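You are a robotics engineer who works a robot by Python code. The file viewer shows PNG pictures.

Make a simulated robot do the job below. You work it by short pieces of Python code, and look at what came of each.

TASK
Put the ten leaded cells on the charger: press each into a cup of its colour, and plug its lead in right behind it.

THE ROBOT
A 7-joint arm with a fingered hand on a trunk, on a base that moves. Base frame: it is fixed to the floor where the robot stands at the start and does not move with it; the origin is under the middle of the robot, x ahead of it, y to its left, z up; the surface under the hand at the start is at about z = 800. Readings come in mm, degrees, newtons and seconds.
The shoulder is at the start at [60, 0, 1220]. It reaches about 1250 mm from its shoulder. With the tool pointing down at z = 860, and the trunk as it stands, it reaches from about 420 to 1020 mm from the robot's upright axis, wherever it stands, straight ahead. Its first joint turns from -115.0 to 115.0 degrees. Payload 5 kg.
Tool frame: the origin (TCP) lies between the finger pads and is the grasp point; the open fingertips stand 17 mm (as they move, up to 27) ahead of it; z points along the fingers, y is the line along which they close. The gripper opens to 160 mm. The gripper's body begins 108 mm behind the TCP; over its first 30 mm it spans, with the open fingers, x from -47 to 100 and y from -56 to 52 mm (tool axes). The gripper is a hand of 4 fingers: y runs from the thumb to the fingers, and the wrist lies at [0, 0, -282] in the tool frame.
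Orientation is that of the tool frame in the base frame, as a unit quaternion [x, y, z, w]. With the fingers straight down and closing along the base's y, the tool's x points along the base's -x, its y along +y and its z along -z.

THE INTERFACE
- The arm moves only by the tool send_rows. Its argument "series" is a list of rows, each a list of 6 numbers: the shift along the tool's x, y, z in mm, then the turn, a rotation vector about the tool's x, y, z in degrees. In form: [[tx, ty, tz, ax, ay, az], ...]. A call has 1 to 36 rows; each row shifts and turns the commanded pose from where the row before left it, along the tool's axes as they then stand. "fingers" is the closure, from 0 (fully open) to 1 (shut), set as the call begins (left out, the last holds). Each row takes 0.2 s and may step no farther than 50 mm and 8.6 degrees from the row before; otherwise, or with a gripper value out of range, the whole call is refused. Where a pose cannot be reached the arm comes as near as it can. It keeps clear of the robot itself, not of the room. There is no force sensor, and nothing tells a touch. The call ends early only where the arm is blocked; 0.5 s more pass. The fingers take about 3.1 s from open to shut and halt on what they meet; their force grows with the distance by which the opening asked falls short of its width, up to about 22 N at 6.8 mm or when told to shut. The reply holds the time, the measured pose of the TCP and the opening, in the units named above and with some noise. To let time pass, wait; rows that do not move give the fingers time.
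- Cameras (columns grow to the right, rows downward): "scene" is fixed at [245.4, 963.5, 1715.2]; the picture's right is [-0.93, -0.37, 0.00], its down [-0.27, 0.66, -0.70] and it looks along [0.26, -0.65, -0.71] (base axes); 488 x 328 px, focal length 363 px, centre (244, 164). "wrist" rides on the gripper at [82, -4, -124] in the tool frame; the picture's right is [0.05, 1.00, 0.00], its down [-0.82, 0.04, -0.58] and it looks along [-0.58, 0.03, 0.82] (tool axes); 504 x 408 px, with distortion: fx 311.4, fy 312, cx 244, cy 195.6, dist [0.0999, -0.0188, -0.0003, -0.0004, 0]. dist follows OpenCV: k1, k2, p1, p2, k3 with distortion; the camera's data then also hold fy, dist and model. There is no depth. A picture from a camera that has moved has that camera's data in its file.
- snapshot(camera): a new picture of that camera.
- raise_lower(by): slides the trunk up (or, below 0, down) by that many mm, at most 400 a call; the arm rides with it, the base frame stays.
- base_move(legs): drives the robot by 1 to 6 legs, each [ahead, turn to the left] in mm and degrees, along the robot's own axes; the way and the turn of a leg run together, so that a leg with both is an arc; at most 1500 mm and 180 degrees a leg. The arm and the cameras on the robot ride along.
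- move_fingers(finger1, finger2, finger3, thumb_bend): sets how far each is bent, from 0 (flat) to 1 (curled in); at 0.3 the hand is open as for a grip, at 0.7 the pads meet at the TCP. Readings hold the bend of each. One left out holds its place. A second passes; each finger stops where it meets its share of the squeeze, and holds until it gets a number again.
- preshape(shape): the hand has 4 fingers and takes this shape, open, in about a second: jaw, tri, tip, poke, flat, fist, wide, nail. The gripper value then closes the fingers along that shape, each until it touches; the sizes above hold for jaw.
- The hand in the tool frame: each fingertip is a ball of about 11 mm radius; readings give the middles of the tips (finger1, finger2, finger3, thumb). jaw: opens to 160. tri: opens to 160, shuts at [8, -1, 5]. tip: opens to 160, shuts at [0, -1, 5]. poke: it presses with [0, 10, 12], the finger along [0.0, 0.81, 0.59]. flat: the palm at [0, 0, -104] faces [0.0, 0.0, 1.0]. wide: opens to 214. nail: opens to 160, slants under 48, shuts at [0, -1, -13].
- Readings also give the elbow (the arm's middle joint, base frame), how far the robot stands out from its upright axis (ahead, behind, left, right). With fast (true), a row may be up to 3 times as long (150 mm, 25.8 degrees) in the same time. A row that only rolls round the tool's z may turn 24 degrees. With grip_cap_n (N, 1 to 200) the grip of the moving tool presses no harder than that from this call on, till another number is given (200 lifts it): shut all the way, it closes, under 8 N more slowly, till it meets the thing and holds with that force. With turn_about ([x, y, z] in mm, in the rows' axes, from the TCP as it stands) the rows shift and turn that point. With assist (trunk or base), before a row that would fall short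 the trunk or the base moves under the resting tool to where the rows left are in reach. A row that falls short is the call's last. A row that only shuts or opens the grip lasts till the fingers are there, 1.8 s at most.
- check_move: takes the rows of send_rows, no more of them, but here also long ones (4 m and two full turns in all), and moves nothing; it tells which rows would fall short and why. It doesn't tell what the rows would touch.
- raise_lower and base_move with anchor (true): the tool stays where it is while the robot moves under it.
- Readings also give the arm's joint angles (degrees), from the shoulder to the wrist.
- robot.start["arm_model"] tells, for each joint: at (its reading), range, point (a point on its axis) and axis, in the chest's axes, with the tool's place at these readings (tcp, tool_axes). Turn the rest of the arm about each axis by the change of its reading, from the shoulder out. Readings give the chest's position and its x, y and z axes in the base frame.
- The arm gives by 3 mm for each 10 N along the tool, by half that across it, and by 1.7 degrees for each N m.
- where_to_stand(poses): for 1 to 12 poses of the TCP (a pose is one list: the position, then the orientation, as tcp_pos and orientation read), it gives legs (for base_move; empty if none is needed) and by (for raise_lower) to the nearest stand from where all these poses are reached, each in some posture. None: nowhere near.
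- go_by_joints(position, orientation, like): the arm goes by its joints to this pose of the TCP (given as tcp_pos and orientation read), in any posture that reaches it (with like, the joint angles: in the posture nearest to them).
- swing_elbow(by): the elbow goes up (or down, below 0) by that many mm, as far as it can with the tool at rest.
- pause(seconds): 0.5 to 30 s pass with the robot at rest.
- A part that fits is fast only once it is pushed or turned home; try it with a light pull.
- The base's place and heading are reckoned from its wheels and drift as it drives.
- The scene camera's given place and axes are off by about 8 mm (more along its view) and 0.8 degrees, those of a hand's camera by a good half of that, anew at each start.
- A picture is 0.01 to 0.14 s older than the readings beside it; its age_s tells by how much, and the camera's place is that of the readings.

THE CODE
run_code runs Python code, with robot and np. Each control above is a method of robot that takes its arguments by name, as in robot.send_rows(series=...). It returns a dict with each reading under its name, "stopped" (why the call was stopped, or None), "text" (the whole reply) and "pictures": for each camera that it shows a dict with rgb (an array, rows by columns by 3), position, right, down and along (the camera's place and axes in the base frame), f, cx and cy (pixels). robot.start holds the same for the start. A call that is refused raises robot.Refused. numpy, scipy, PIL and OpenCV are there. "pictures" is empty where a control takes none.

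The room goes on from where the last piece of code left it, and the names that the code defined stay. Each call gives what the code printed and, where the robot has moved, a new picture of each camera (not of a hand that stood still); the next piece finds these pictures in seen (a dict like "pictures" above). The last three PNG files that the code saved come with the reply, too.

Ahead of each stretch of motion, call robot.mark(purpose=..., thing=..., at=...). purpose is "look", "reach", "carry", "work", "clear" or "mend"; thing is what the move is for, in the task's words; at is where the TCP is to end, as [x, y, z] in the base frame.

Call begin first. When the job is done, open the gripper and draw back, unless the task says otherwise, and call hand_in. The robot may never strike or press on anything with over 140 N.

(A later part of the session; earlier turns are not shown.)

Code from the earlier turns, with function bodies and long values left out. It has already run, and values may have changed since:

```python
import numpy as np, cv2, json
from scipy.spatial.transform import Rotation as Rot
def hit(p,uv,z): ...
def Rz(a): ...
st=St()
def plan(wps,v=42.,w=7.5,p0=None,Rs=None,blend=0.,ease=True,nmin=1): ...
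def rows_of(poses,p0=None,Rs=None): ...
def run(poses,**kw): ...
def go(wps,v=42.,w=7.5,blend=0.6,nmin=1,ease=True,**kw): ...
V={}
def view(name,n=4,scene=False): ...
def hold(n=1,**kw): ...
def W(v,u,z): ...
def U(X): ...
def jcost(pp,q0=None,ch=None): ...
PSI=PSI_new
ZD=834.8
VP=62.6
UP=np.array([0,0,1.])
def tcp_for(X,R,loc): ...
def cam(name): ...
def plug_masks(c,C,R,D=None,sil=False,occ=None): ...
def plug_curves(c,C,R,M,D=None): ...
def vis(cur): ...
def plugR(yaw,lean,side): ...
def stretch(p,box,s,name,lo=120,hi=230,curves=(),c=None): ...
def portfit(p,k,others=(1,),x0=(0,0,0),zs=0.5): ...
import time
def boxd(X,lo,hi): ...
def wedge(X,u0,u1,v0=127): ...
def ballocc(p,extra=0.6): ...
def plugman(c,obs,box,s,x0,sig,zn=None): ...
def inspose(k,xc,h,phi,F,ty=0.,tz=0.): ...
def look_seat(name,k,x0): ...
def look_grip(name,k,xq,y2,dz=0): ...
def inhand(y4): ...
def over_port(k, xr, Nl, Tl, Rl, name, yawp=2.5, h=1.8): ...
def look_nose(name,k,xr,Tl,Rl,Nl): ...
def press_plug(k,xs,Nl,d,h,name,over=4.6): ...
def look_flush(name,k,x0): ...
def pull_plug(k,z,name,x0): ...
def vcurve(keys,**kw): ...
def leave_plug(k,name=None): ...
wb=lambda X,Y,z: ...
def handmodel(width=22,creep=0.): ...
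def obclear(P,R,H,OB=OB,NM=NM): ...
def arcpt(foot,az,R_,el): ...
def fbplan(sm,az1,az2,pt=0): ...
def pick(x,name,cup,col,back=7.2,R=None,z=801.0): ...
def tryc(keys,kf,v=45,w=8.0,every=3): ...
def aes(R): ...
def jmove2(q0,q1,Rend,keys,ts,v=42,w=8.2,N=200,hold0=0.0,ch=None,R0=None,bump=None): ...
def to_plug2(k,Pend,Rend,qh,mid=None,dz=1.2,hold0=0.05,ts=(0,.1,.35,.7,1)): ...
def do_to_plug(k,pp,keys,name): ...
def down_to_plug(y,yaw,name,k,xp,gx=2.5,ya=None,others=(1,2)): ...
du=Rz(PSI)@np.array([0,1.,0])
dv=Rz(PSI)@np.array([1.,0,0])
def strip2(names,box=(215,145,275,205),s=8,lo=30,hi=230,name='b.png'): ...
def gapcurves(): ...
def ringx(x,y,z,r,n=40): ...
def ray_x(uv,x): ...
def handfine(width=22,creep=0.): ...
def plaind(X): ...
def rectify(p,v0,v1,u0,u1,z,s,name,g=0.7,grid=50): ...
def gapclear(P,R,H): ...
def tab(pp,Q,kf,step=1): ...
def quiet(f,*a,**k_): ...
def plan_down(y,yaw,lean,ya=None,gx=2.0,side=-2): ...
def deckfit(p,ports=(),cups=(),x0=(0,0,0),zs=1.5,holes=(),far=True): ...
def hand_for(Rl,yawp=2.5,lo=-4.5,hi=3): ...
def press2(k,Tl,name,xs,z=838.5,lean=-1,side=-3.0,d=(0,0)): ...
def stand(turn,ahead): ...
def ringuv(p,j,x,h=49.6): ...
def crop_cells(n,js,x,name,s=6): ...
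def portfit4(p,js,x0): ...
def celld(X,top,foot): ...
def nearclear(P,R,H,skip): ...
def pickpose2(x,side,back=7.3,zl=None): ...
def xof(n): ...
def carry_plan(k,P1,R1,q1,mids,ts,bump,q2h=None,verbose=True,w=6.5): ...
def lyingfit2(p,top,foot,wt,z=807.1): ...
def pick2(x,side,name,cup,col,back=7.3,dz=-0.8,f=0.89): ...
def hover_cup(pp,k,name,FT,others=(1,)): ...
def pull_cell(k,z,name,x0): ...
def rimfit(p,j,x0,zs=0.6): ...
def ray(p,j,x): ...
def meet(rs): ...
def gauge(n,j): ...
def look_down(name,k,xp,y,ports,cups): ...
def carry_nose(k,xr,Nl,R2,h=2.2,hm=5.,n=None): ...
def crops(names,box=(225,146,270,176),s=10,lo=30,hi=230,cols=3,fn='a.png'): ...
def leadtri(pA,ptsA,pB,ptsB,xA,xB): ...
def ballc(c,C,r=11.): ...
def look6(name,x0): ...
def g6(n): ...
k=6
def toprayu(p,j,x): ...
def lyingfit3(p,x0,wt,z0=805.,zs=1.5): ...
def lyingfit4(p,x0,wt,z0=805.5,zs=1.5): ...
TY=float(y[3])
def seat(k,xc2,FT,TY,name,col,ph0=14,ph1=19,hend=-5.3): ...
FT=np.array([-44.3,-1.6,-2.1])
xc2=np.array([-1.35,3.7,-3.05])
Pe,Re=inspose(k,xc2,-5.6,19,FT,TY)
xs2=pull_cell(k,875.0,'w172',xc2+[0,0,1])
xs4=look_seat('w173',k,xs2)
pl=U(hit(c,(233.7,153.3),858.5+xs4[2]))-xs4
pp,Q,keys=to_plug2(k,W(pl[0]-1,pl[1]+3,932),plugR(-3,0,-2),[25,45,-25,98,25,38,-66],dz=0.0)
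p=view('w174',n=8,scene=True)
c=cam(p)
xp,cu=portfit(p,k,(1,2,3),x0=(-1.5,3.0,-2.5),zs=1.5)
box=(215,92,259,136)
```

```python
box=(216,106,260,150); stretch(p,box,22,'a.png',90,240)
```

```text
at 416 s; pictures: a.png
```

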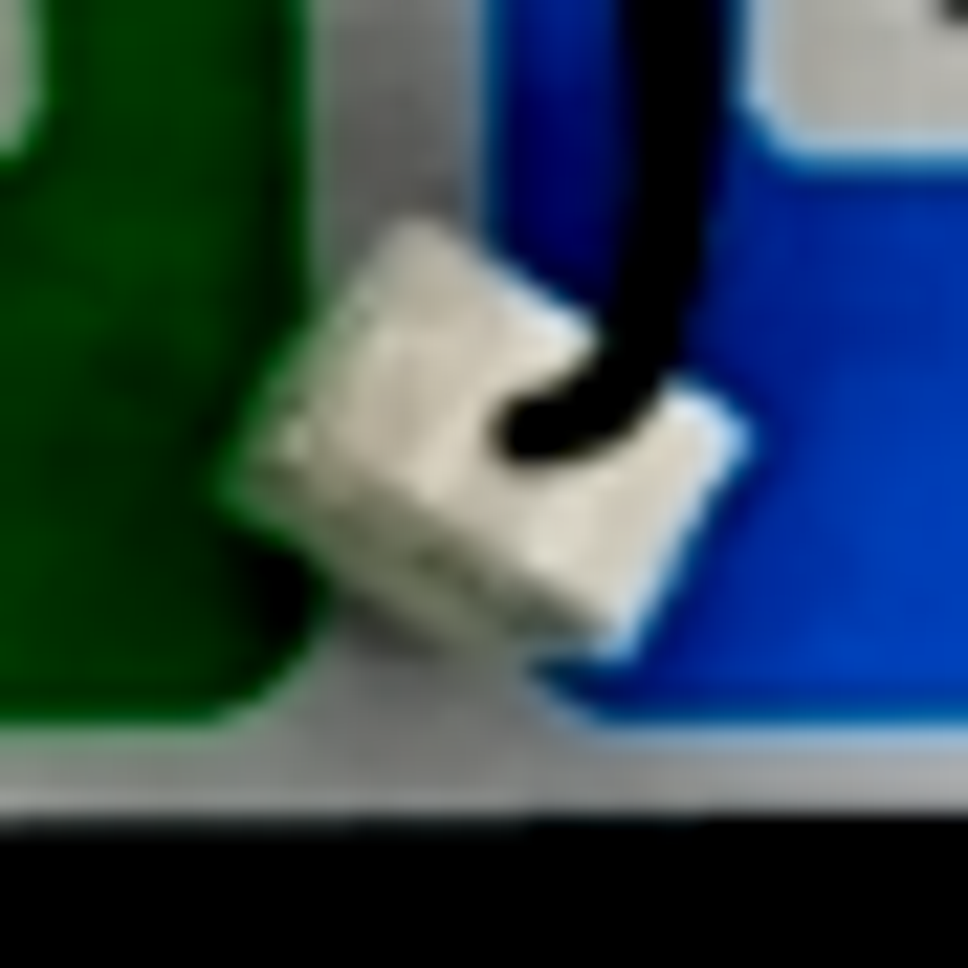

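```python
def plugpts(x):
    R=plugR(*x[3:]); C=W(*x[:3]); f=R[:,0]; a=R[:,2]; w=R[:,1]
    return {'nose':C+a*23.7+f*2.5,'sh':C+a*17+f*3.6,'tf':C+f*3.6,'tb':C-f*3.6,'lead':C,'noseR':C+a*23.7+f*2.5+w*4,'shR':C+a*17+f*3.6+w*6,
            'noseL':C+a*23.7+f*2.5-w*4,'shL':C+a*17+f*3.6-w*6,'nc':C+a*23.7,'tbL':C-f*3.6-w*6,'tbR':C-f*3.6+w*6,'tfL':C+f*3.6-w*6,'tfR':C+f*3.6+w*6,
            'sbL':C+a*17-f*3.6-w*6,'sbR':C+a*17-f*3.6+w*6}
y=plugman(c,{'tfL':(420,212),'tfR':(760,428),'tbR':(628,645),'tbL':(292,425),'lead':(525,430),'sbL':(215,495)},box[:2],22,[66,46*k-15,855.5,-35,-15,0],[5,5,2,10,12,10],zn=(ZD+xp[2],0.5))
Cq,Rq=W(*y[:3]),plugR(*y[3:]); pc=vis(plug_curves(c,Cq,Rq,plug_masks(c,Cq,Rq)))
stretch(p,box,22,'b.png',60,250,curves=pc,c=c)
print('nose rel port',U(plugpts(y)['nc'])-xp-[VP,46*k,ZD],'top',y[:3]-xp-[VP,46*k,ZD])
c3=cam(V['w173']); y3_=np.r_[y[:3]-xp+xs4,y[3:]]; Cq3=W(*y3_[:3])
stretch(V['w173'],(215,135,265,185),18,'a.png',60,250,curves=vis(plug_curves(c3,Cq3,Rq,plug_masks(c3,Cq3,Rq))),c=c3)
```

```text
[ 69.01 260.05 854.7  -36.59 -30.09  -9.26] [-0.3  0.7 -1.4  0.7  0.4 -0.9  0.9 -0.1  0.1 -0.1  0.2 -0.4  0.4  0.6 -0.2 -0.4 -0.2 -1.3 -0.9]
nose rel port [ 20.28 -23.29   1.44] top [  8.59 -19.36  21.68]
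at 416 s; pictures: b.png, a.png
```

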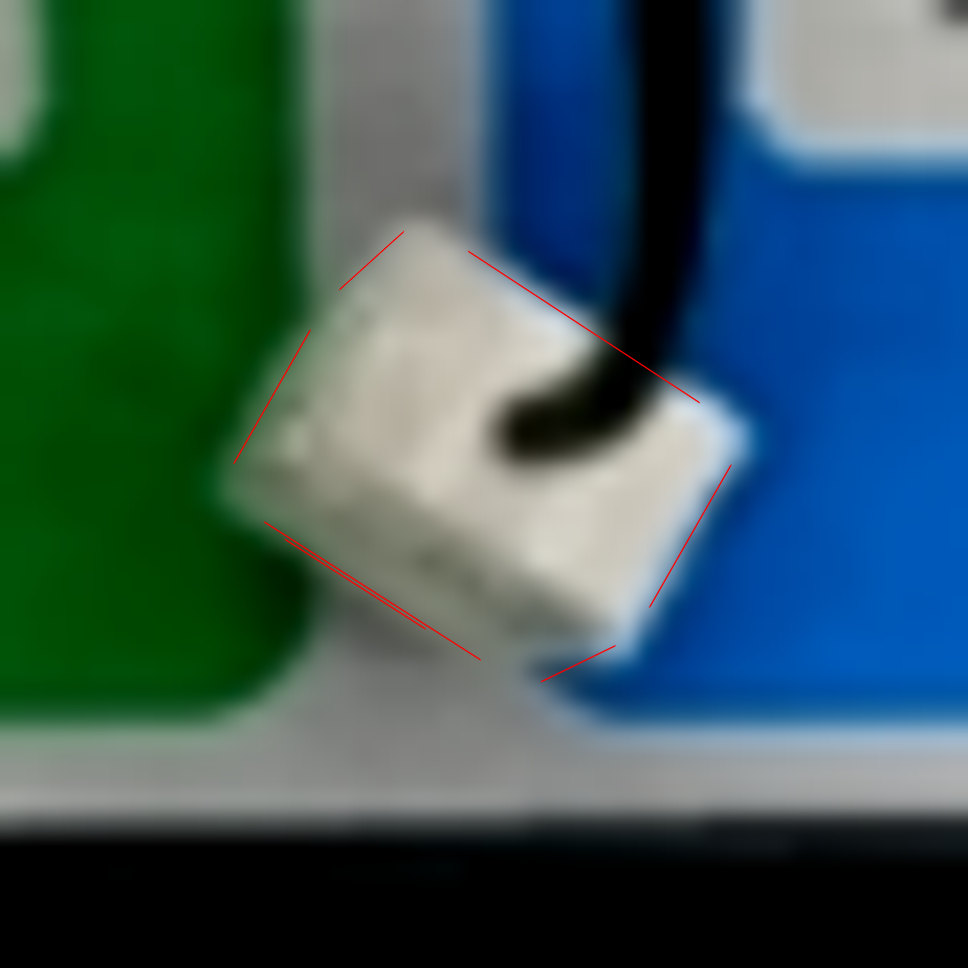

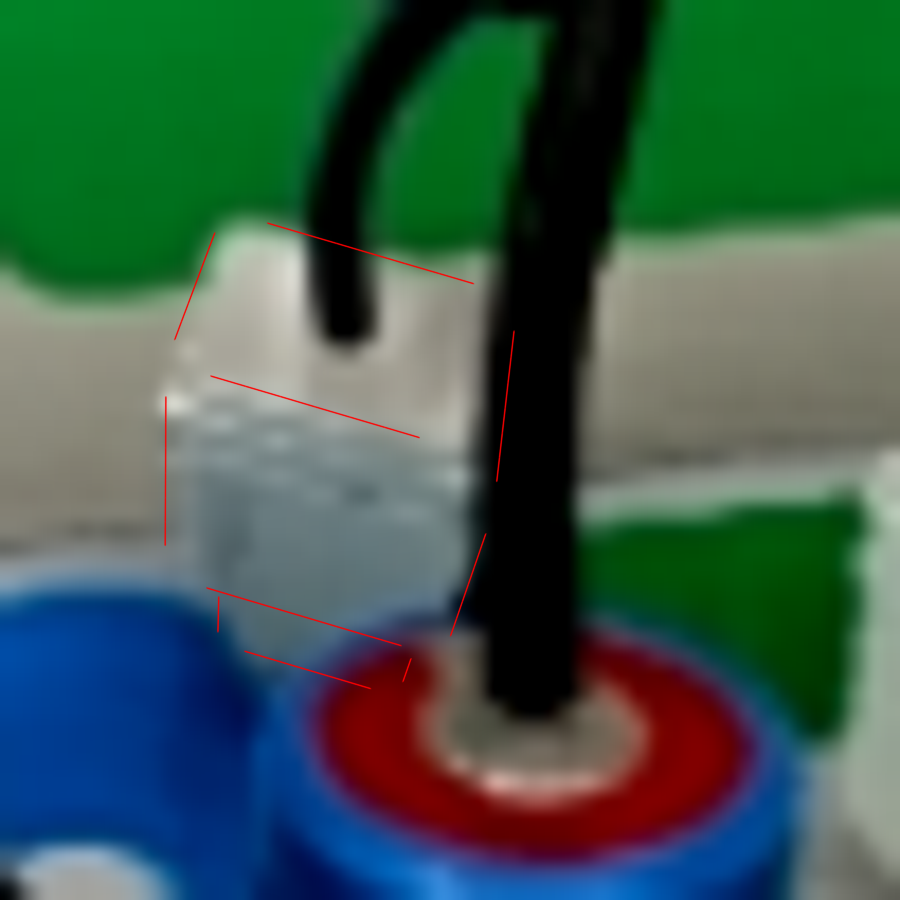

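```python
def plugclear(P,R,k,width=13,creep=0.):
    H=handmodel(width,creep); X=U(P+H[:,:3]@R.T)-np.array([-2,3.2,-2.5]); r=H[:,3]; d={}
    d['deck']=(boxd(X,[-31,-32,700],[96,446,ZD])-r).min()
    d['plugs']=min((boxd(X,[VP-3.6,46*j-6,ZD],[VP+3.6,46*j+6,ZD+17])-r).min() for j in range(k))
    d['cells']=min((boxd(X,[-7,46*j-7,ZD],[7,46*j+7,ZD+53])-r).min() for j in range(k+1))
    d['cups']=(boxd(X,[-11,-11,800],[11,425,853])-r).min()
    d['arcs']=min((boxd(X,[-3,46*j-8,ZD],[40,46*j+8,ZD+75])-r)[-23:].min() for j in range(k+1))
    d['sign']=(wedge(X,-66,357)-r).min()
    return {n:round(float(v),1) for n,v in d.items()}
for yaw,lean,sd in ((-33,-28,-7),(-33,-24,-7),(-30,-20,-6),(-30,-24,-4)):
    pa,pb=plan_down(y,yaw,lean,ya=yaw+5,side=sd,gx=2.0)
    P,R=pb[-1]; P=P+R[:,2]*3
    cst,E,Q=jcost(pa+pb)
    print(yaw,lean,sd,len(pa),round(cst),np.round(Q[-1]),plugclear(P,R,k,13,0),plugclear(P,R,k,4,1),plugclear(*pa[-1],k,22,0))
```

```text
-33 -28 -7 9 558 [  5.  60. -38. 102.  15.  17. -15.] {'deck': 18.0, 'plugs': 2.4, 'cells': 3.6, 'cups': 21.8, 'arcs': 21.6, 'sign': 12.1} {'deck': 2.5, 'plugs': 3.8, 'cells': 3.0, 'cups': 23.2, 'arcs': 21.6, 'sign': 8.2} {'deck': 32.6, 'plugs': 16.8, 'cells': 9.4, 'cups': 28.8, 'arcs': 37.3, 'sign': 33.7}
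-33 -24 -7 8 504 [ 10.  57. -34. 102.  16.  18. -18.] {'deck': 18.1, 'plugs': 2.4, 'cells': 6.6, 'cups': 23.2, 'arcs': 26.5, 'sign': 9.6} {'deck': 4.0, 'plugs': 3.8, 'cells': 6.1, 'cups': 24.6, 'arcs': 26.5, 'sign': 6.4} {'deck': 33.2, 'plugs': 17.0, 'cells': 12.7, 'cups': 30.5, 'arcs': 42.1, 'sign': 30.5}
-30 -20 -6 8 361 [ 15.  55. -29. 102.  16.  19. -23.] {'deck': 18.5, 'plugs': 2.6, 'cells': 9.9, 'cups': 26.6, 'arcs': 29.5, 'sign': 9.7} {'deck': 3.2, 'plugs': 4.0, 'cells': 12.2, 'cups': 28.0, 'arcs': 29.5, 'sign': 6.6} {'deck': 34.1, 'plugs': 17.3, 'cells': 17.1, 'cups': 34.1, 'arcs': 45.3, 'sign': 30.3}
-30 -24 -4 8 470 [ 10.  58. -34. 101.  13.  21. -18.] {'deck': 17.9, 'plugs': 3.3, 'cells': 9.4, 'cups': 26.2, 'arcs': 27.1, 'sign': 8.6} {'deck': -1.5, 'plugs': 4.7, 'cells': 9.2, 'cups': 27.6, 'arcs': 27.1, 'sign': 5.7} {'deck': 32.1, 'plugs': 17.9, 'cells': 15.8, 'cups': 33.4, 'arcs': 42.5, 'sign': 29.9}
at 416 s; pictures: none, as the robot has not moved
```

```python
pa,pb=plan_down(y,-32,-24,ya=-27,side=-6,gx=2.0)
assert 'every row is in reach' in robot.check_move(series=rows_of(pa+pb))['text']
run(pa); run(pb,fingers=0.93); time.sleep(0.4)
p=view('w175',n=8); c=cam(p); print(st.last['fingertips'])
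xq,cu=deckfit(p,ports=(7,),holes=(6,),cups=(7,8),x0=xp,zs=1.0)
y2=np.r_[y[:3]+xq-xp,y[3:]]
Cq,Rq=W(*y2[:3]),plugR(*y2[3:]); pc=vis(plug_curves(c,Cq,Rq,plug_masks(c,Cq,Rq,occ=ballocc(p))))
stretch(p,(215,145,275,205),16,'b.png',30,230,curves=pc,c=c); stretch(p,(215,145,275,205),16,'a.png',30,230)
stretch(p,(150,20,504,260),3,'c.png',0,250,curves=cu,c=c)
print('top in tool',st.R.T@(Cq-st.p))
```

```text
t 417.9 stop None tcp [773.3 499.  870.1] err [-0.39  2.5   3.13] rot err [0.06 0.16 0.18] w 22.3 J [10.4, 54.5, -32.8, 103.5, 12.5, 17.1, -21.2]
t 419.0 stop None tcp [778.5 495.2 857.4] err [0.12 1.8  3.31] rot err [ 0.04  0.06 -0.2 ] w 11.9 J [9.9, 57.0, -34.0, 101.5, 14.3, 19.1, -17.8]
[[30.0, 122.0, -11.8], [-0.1, 14.7, -13.0], [-29.6, 120.9, -12.0], [-0.4, -18.6, -14.9]]
fit [-0.52  3.18 -3.53] sd [0.24 0.05 0.22] rms 0.46 n 54 / 124
top in tool [ 1.31 -1.75  0.49]
at 419 s; pictures: scene, wrist, b.png, a.png, c.png
```

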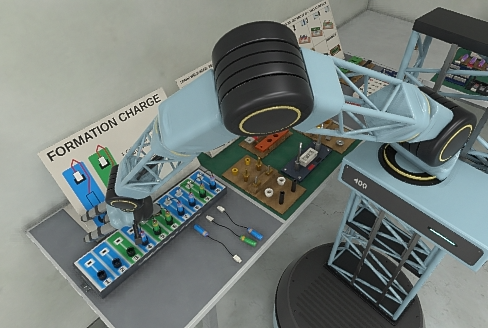

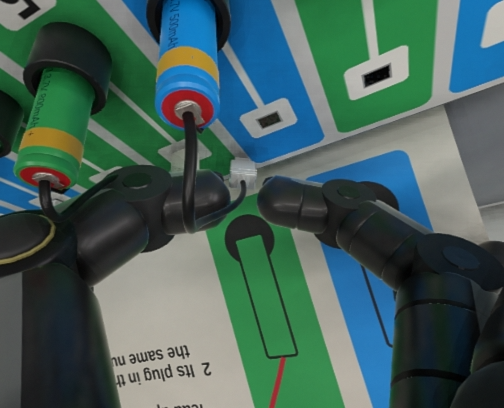

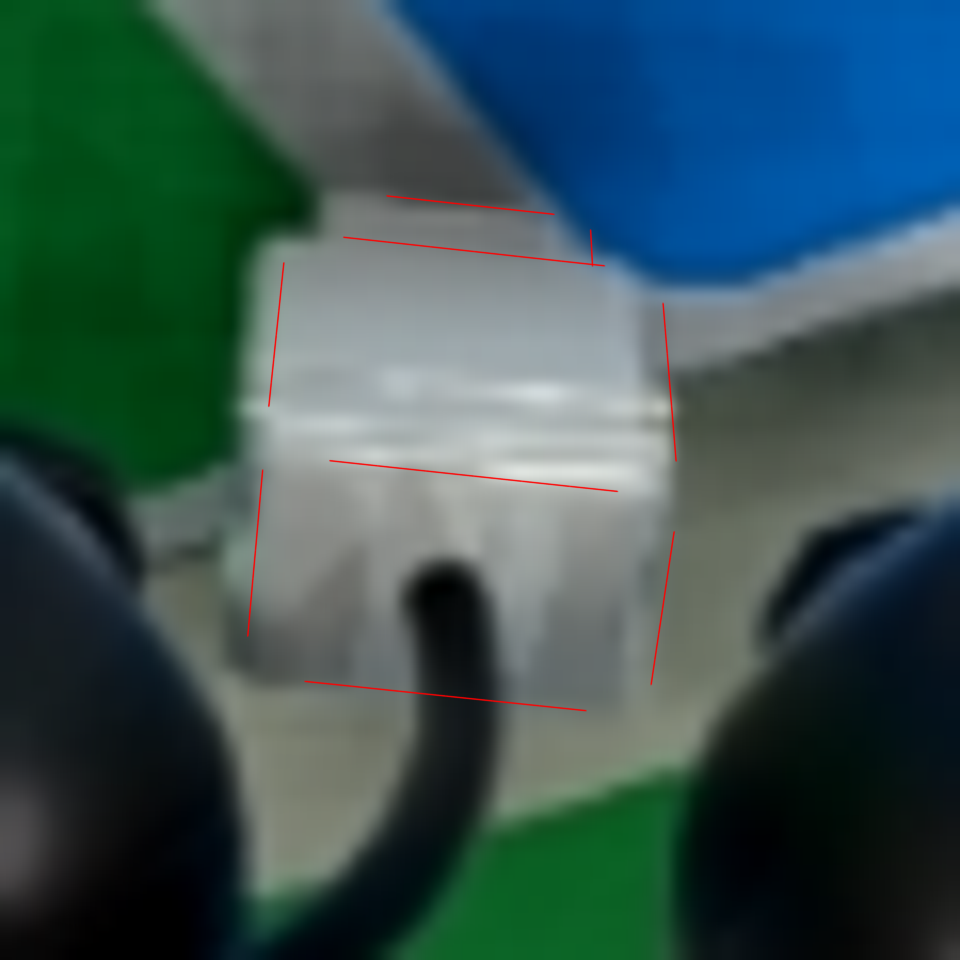

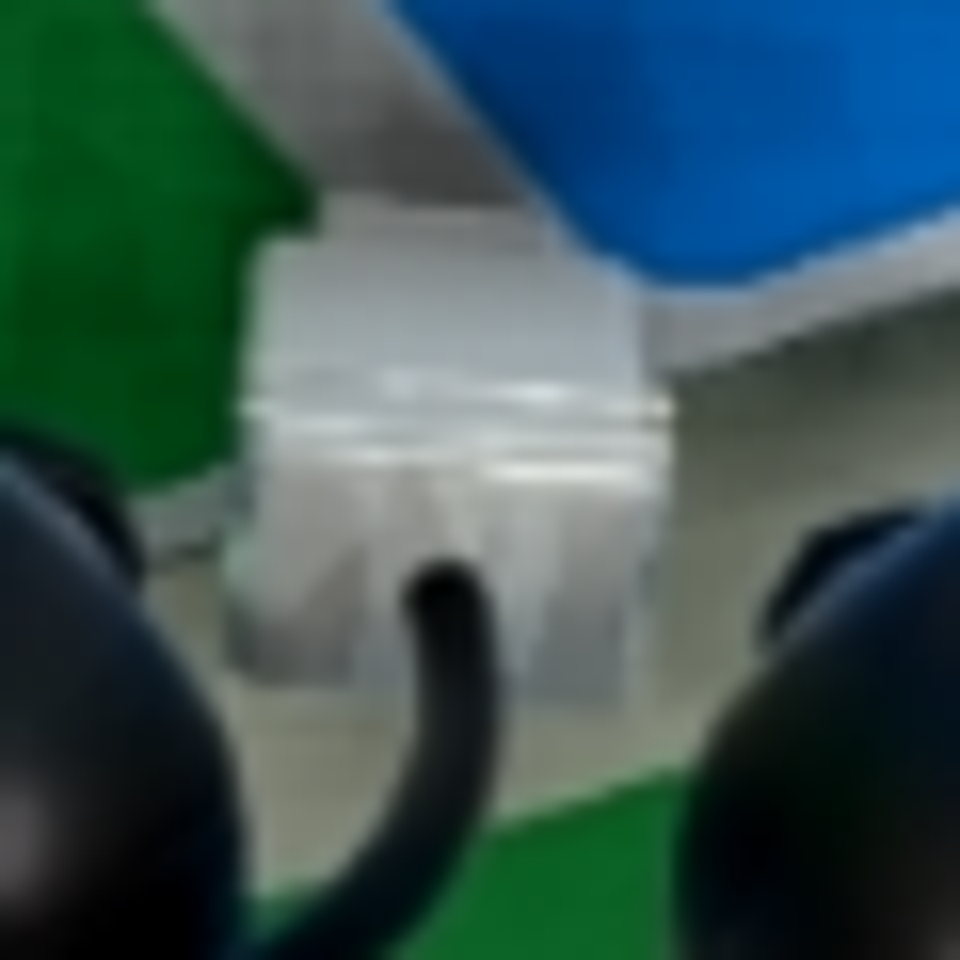

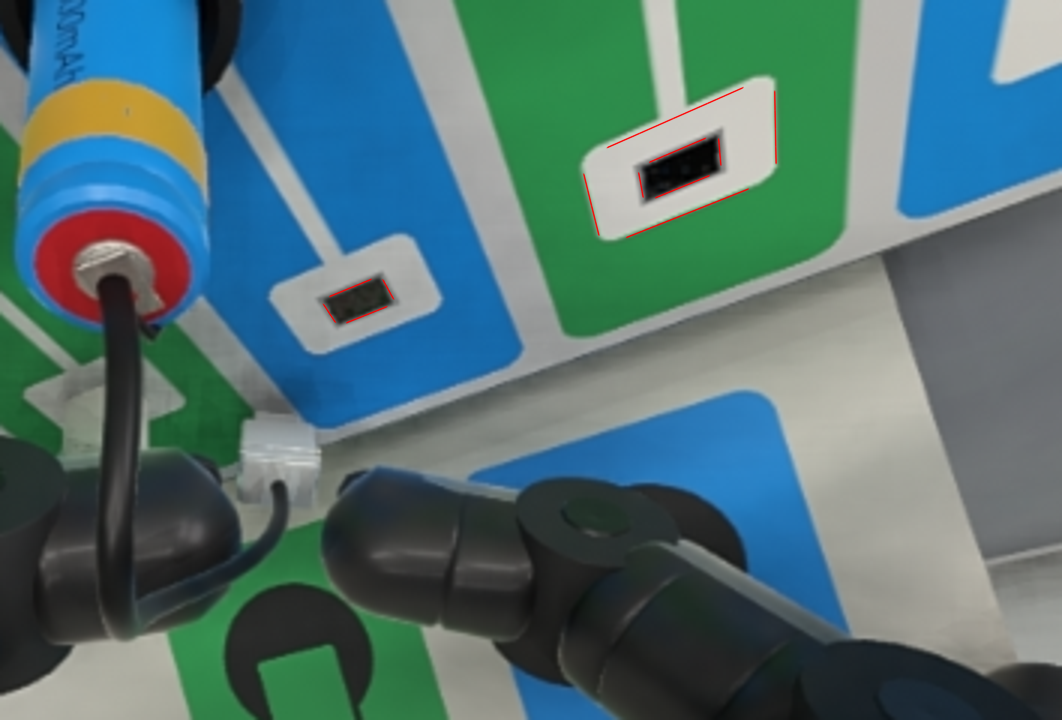

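```python
xq,cu=deckfit(p,ports=(6,7),x0=xq,zs=1.5)
y2=np.r_[y[:3]+xq-xp,y[3:]]
y2=plugman(c,{'noseL':(320,190),'noseR':(558,212),'shL':(258,232),'shR':(636,270),'tfL':(245,455),'tfR':(665,497),'tbL':(224,672),'tbR':(628,712),'lead':(443,592)},(215,145),16,y2,[1.5,1.5,1.0,4,4,4],zn=(ZD+xq[2],0.4))
Cq,Rq=W(*y2[:3]),plugR(*y2[3:]); pc=vis(plug_curves(c,Cq,Rq,plug_masks(c,Cq,Rq,occ=ballocc(p))))
stretch(p,(215,145,275,205),16,'b.png',30,230,curves=pc,c=c)
print('top in tool',st.R.T@(Cq-st.p),np.degrees(Rot.from_matrix(st.R.T@Rq).as_rotvec()),'nose',U(plugpts(y2)['nc'])-xq-[VP,46*k,ZD])
```

```text
fit [-0.77  3.17 -3.42] sd [0.2  0.04 0.18] rms 0.58 n 74 / 80
[ 70.3  259.42 853.01 -36.73 -30.    -8.13] [-0.  -0.1  0.2  0.4  0.2 -0.4 -0.4 -0.3  0.6  0.  -0.6 -0.1  0.2  0.7  0.   0.5 -0.2 -0.8  0.2 -0.1 -0.3 -0.  -0.   0.   0.3]
top in tool [ 1.38 -2.28  0.34] [ 0.02 -6.47  3.44] nose [ 19.87 -24.08   1.31]
at 419 s; pictures: b.png
```

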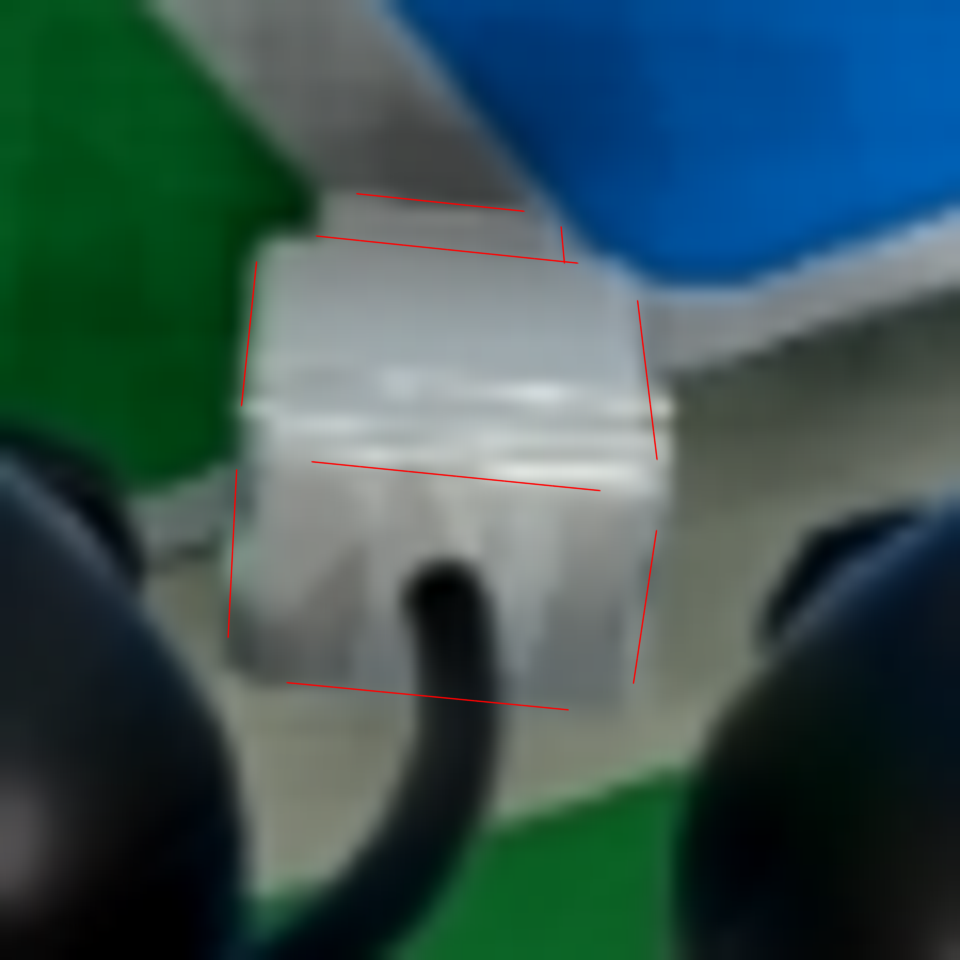

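```python
Rg=plugR(-34,-26.5,-6.5); Pg=tcp_for(W(*y2[:3]),Rg,np.array([1.7,-2.0,-4.4])); print(plugclear(Pg,Rg,k,13,0),plugclear(Pg,Rg,k,4,1))
go([(Pg,Rg)],v=2.6,ease=False)
hold(1,fingers=1.0,grip_cap_n=5); time.sleep(0.3)
p=view('w176',n=8); c=cam(p); print(st.last['fingertips'])
xr,cu=deckfit(p,ports=(6,7),x0=xq,zs=1.5); y3=np.r_[y2[:3]+xr-xq,y2[3:]]
Cq,Rq=W(*y3[:3]),plugR(*y3[3:]); pc=vis(plug_curves(c,Cq,Rq,plug_masks(c,Cq,Rq,occ=ballocc(p))))
stretch(p,(215,145,275,205),16,'b.png',30,230,curves=pc,c=c); stretch(p,(215,145,275,205),16,'a.png',30,230)
```

```text
{'deck': 16.7, 'plugs': 1.0, 'cells': 3.7, 'cups': 21.6, 'arcs': 22.3, 'sign': 7.4} {'deck': 2.6, 'plugs': 2.5, 'cells': 3.2, 'cups': 23.0, 'arcs': 22.3, 'sign': 4.4}
t 420.0 stop None tcp [780.4 493.6 853.1] err [0.35 1.98 3.04] rot err [0.08 0.09 0.08] w 10.7 J [7.0, 59.3, -37.1, 101.0, 14.9, 19.4, -14.3]
t 421.1 stop None tcp [780.5 493.7 852.8] err [0.45 2.08 2.74] rot err [0.08 0.09 0.08] w 3.7 J [7.0, 59.3, -37.1, 101.1, 14.9, 19.2, -14.3]
[[29.9, 116.9, -8.1], [0.2, 11.4, -11.7], [-30.2, 116.3, -8.0], [0.0, -16.0, -13.7]]
fit [-1.44  2.36 -4.07] sd [0.2  0.04 0.16] rms 0.56 n 73 / 80
at 421 s; pictures: scene, wrist, b.png, a.png
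```

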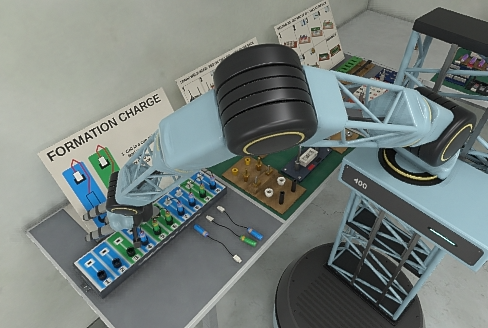

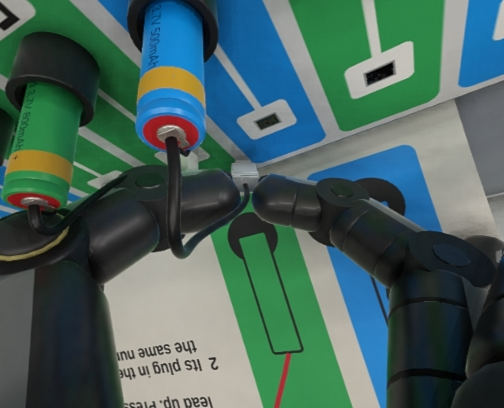

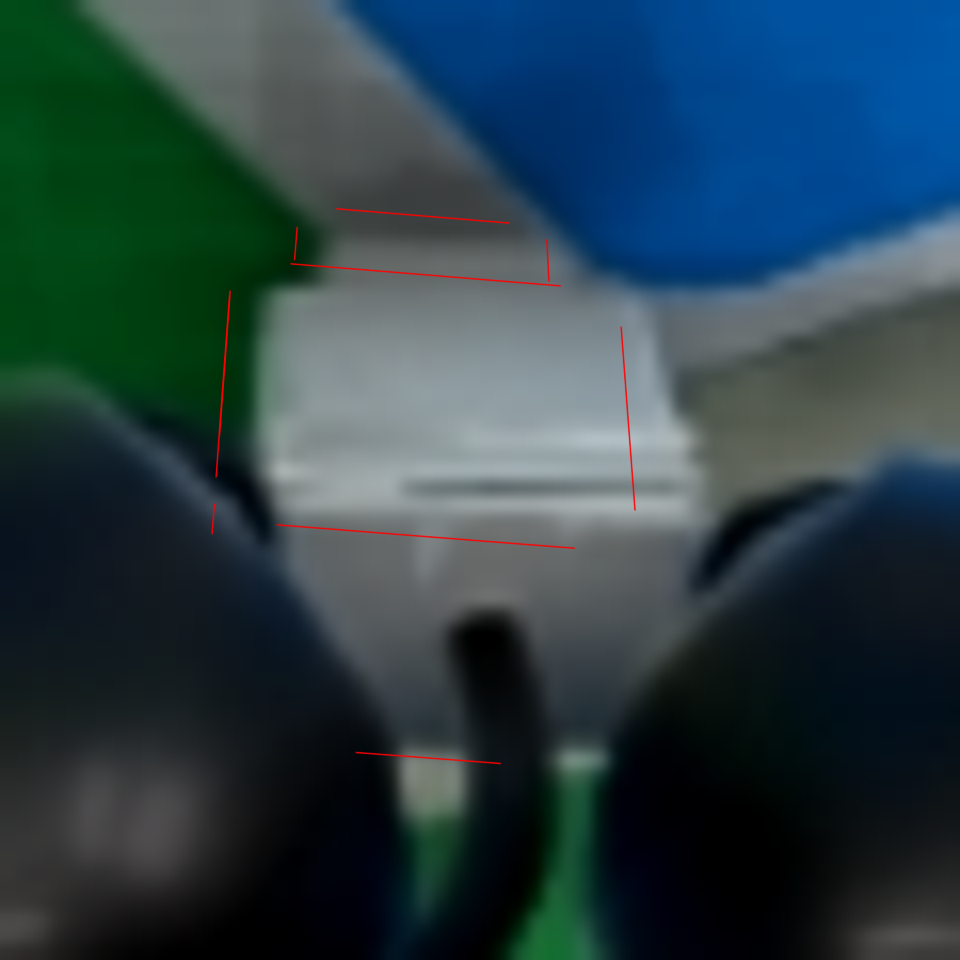

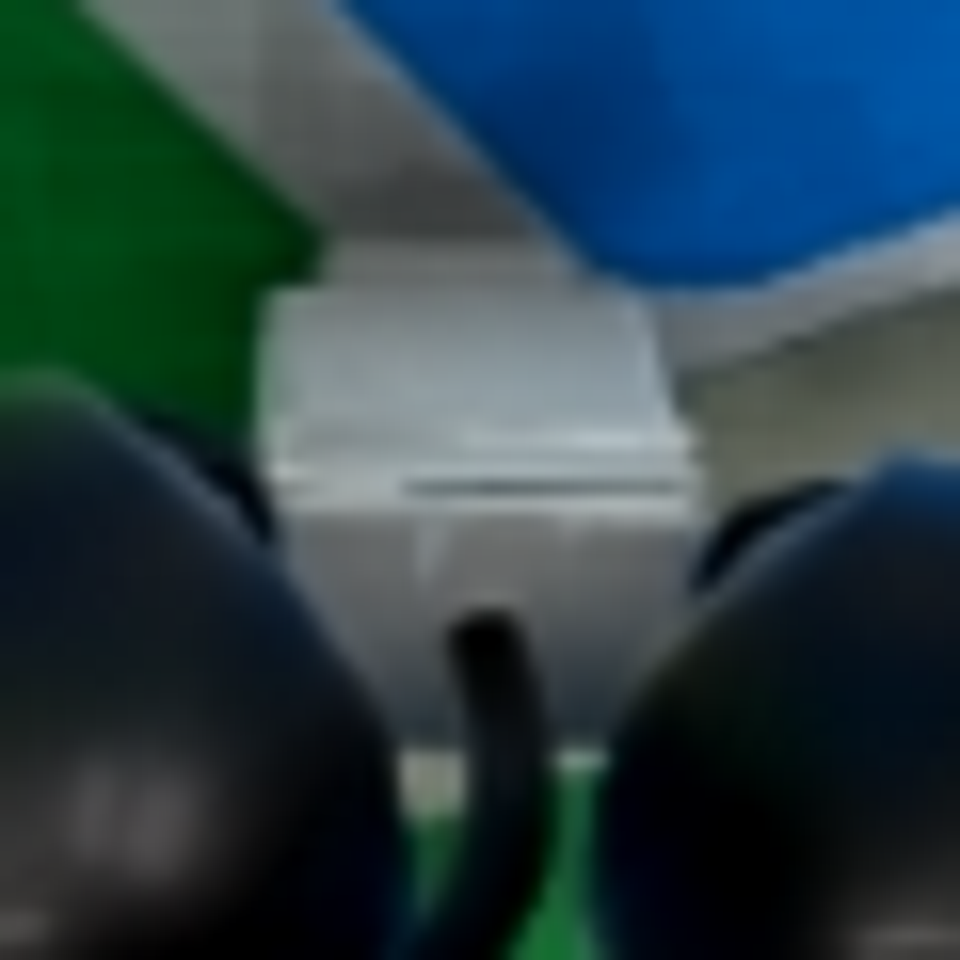

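```python
y4=plugman(c,{'noseL':(326,238),'noseR':(566,244),'shL':(264,288),'shR':(645,298),'tfL':(278,512),'tfR':(703,524),'tb':(None,750),'lead':(485,640)},(215,145),16,y3,[2,2,1.0,6,8,6],zn=(ZD+xr[2],0.6))
Nl,Tl,Rl=inhand(y4); print(Nl,Tl,np.degrees(Rot.from_matrix(Rl).as_rotvec()))
Cq,Rq=W(*y4[:3]),plugR(*y4[3:])
stretch(p,(215,145,275,205),16,'b.png',30,230,curves=vis(plug_curves(c,Cq,Rq,plug_masks(c,Cq,Rq,occ=ballocc(p)))),c=c)
R2=hand_for(Rl,yawp=1.5,hi=9)
print(U(st.p+st.R@Nl)-xr-[VP,46*k+.35,ZD])
pp=carry_nose(k,np.array([-1.8,3.2,-2.8]),Nl,R2,h=3.0,hm=7.,n=10)
for P,R in pp: print(np.round(U(P+R@Nl)-xr-[VP,46*k+.35,ZD],1),plugclear(P,R,k,4,1))
print(np.round(jcost(pp)[2]))
```

```text
[ 70.82 260.25 851.99 -34.73 -33.59  -4.49] [-0.7  0.2  0.2  0.4  0.2 -0.5  0.6 -0.3  0.1  0.6 -0.2  0.4 -0.3 -0.2 -0.6  0.3  0.6  0.8 -0.4  0.3 -0.4  0.6]
[-0.75 -2.1  20.09] [ 2.19 -1.13 -3.4 ] [ 2.37 -7.12 -0.05]
hand yaw,lean,-side [1.6  7.11 2.38]
[ 21.46 -24.38   1.58]
[ 21.5 -24.4   4.2] {'deck': 4.7, 'plugs': 4.9, 'cells': 4.6, 'cups': 25.0, 'arcs': 24.9, 'sign': 5.7}
[ 20.5 -23.3   5.8] {'deck': 4.6, 'plugs': 7.1, 'cells': 7.9, 'cups': 27.7, 'arcs': 28.5, 'sign': 7.4}
[ 18.  -20.4   7. ] {'deck': 4.9, 'plugs': 9.9, 'cells': 13.8, 'cups': 31.9, 'arcs': 34.9, 'sign': 10.8}
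[ 14.6 -16.4   7.8] {'deck': 6.6, 'plugs': 12.8, 'cells': 21.8, 'cups': 36.7, 'arcs': 41.6, 'sign': 16.2}
[ 10.5 -11.8   8.3] {'deck': 9.0, 'plugs': 15.1, 'cells': 29.9, 'cups': 41.2, 'arcs': 49.6, 'sign': 23.3}
[ 6.5 -7.1  8.4] {'deck': 12.1, 'plugs': 16.8, 'cells': 37.6, 'cups': 31.9, 'arcs': 55.5, 'sign': 31.5}
[ 3.1 -3.1  8.1] {'deck': 14.2, 'plugs': 17.4, 'cells': 43.6, 'cups': 21.5, 'arcs': 58.4, 'sign': 40.3}
[ 0.6 -0.2  7.4] {'deck': 11.5, 'plugs': 17.3, 'cells': 47.2, 'cups': 15.0, 'arcs': 59.2, 'sign': 47.1}
[-0.4  0.8  6.4] {'deck': 10.1, 'plugs': 16.3, 'cells': 48.2, 'cups': 12.5, 'arcs': 58.7, 'sign': 49.4}
[-0.4  0.8  4.3] {'deck': 8.0, 'plugs': 14.3, 'cells': 48.2, 'cups': 11.7, 'arcs': 56.6, 'sign': 48.4}
[[  7.  59. -37. 101.  15.  19. -14.]
 [  7.  59. -37. 101.  15.  19. -14.]
 [  9.  58. -35. 101.  14.  19. -17.]
 [ 14.  56. -31. 101.  13.  20. -22.]
 [ 20.  53. -24. 100.  12.  22. -30.]
 [ 28.  52. -16.  98.  10.  26. -38.]
 [ 35.  52.  -9.  95.  10.  31. -47.]
 [ 40.  53.  -4.  92.  10.  36. -54.]
 [ 43.  54.  -1.  89.  10.  41. -58.]
 [ 44.  54.  -0.  88.  10.  42. -60.]
 [ 44.  55.  -0.  88.  10.  42. -60.]]
at 421 s; pictures: b.png
```

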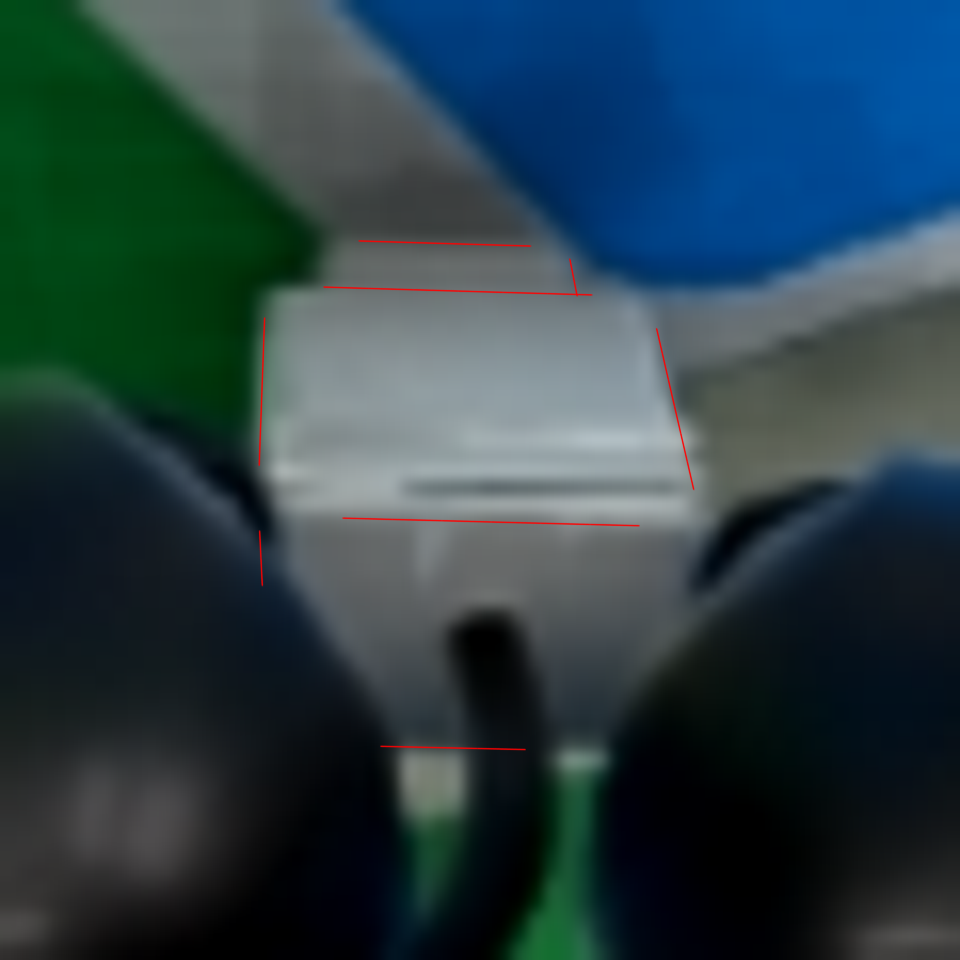

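```python
R2=hand_for(Rl,yawp=1.5,hi=5.5)
xr2=np.array([-1.8,3.2,-2.8])
pp=carry_nose(k,xr2,Nl,R2,h=3.0,hm=7.,n=11)
print(max(np.linalg.norm(r[3:]) for r in rows_of(pp)))
assert 'every row is in reach' in robot.check_move(series=rows_of(pp))['text']
robot.mark(purpose='carry',thing='plug of the cell in cup 4, to its port',at=[float(x) for x in pp[-1][0]])
run(pp); time.sleep(0.5)
xs=look_nose('w177',k,xr2,Tl,Rl,Nl)
```

```text
hand yaw,lean,-side [1.6  7.11 2.38]
7.996047165372648
t 423.7 stop None tcp [776.  517.1 858.8] err [1.27 1.38 3.66] rot err [-0.21 -0.14 -0.03] w 3.7 J [42.1, 53.8, -2.3, 89.0, 11.2, 40.5, -60.7]
fit [-2.14  2.01 -3.32] sd [0.17 0.19 0.34] rms 0.54 n 76 / 80
nose rel port [0.34 1.19 3.52] [[30.7, 100.5, 2.6], [0.2, 11.4, -11.7], [-30.5, 100.2, 2.3], [0.1, -14.6, -14.2]]
at 424 s; pictures: scene, wrist, b.png, a.png
```

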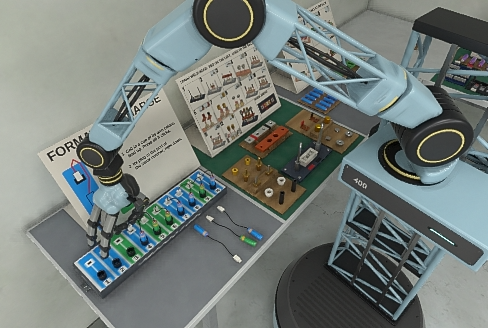

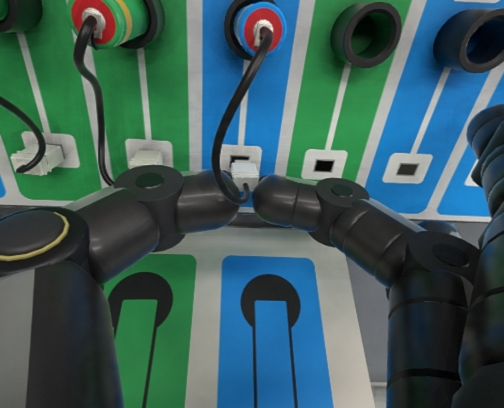

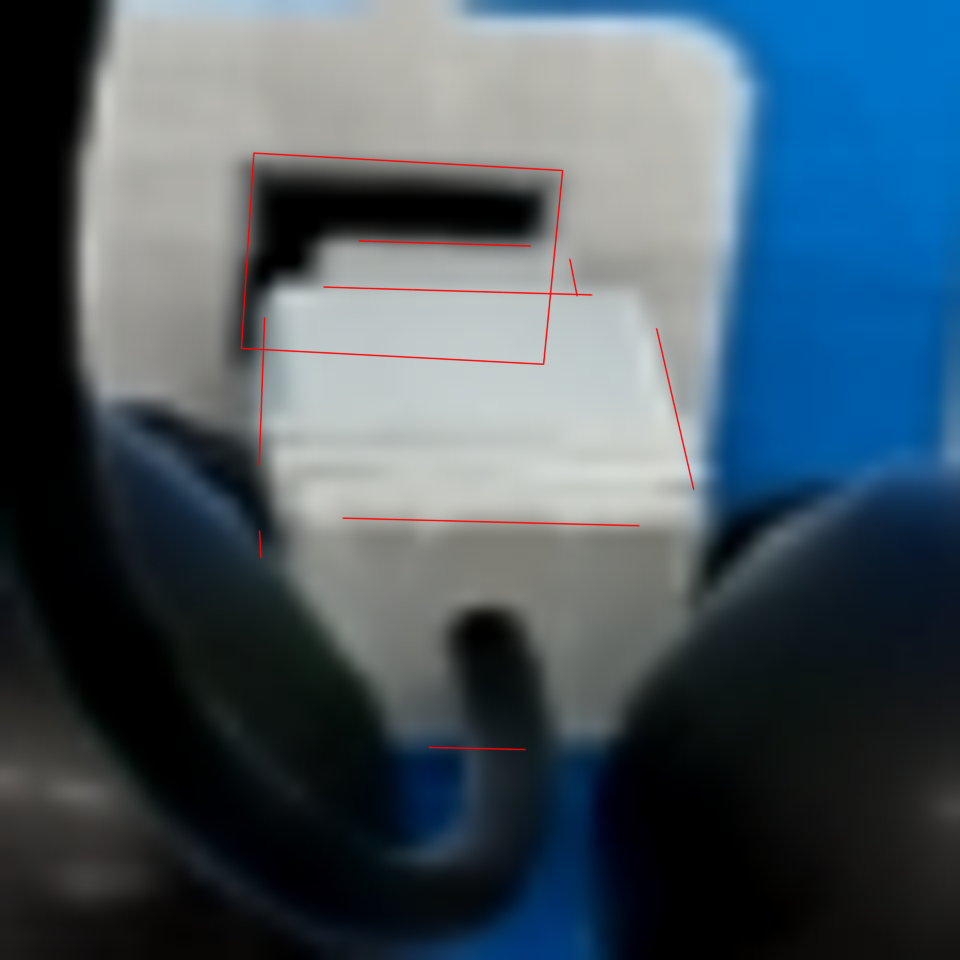

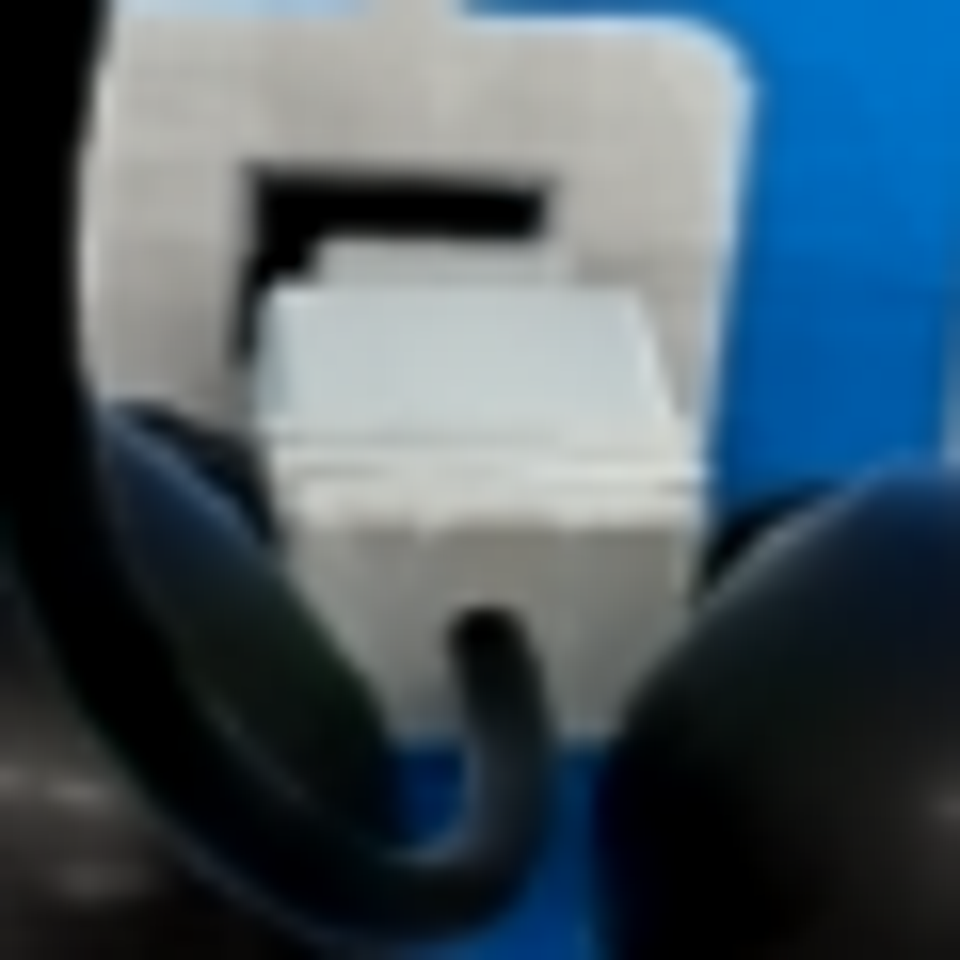

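```python
e=Rot.from_matrix(Rz(-PSI)@st.R@np.diag([-1.,1,-1])).as_euler('ZYX',degrees=True); R3=plugR(e[0]-1.0,e[1],-e[2])
N=st.p+st.R@Nl-dv*0.3-du*1.35
robot.mark(purpose='work',thing='plug into port 4',at=[float(x) for x in st.p-UP*10])
run([(tcp_for(N-UP*1.2,R3,Nl),R3),(tcp_for(N-UP*3.2,R3,Nl),R3)]); time.sleep(0.4)
xs=look_nose('w178',k,xs,Tl,Rl,Nl)
```

```text
t 424.6 stop None tcp [774.9 515.4 856.5] err [0.86 0.9  4.56] rot err [-0.14 -0.01 -0.1 ] w 3.7 J [42.2, 53.9, -2.5, 89.2, 11.4, 40.1, -60.2]
fit [-1.76  2.71 -4.23] sd [0.16 0.17 0.31] rms 0.44 n 74 / 80
nose rel port [-0.34 -0.86  1.23] [[30.7, 100.5, 2.6], [0.2, 11.4, -11.7], [-30.5, 100.2, 2.3], [0.1, -14.6, -14.2]]
at 425 s; pictures: scene, wrist, b.png, a.png
```

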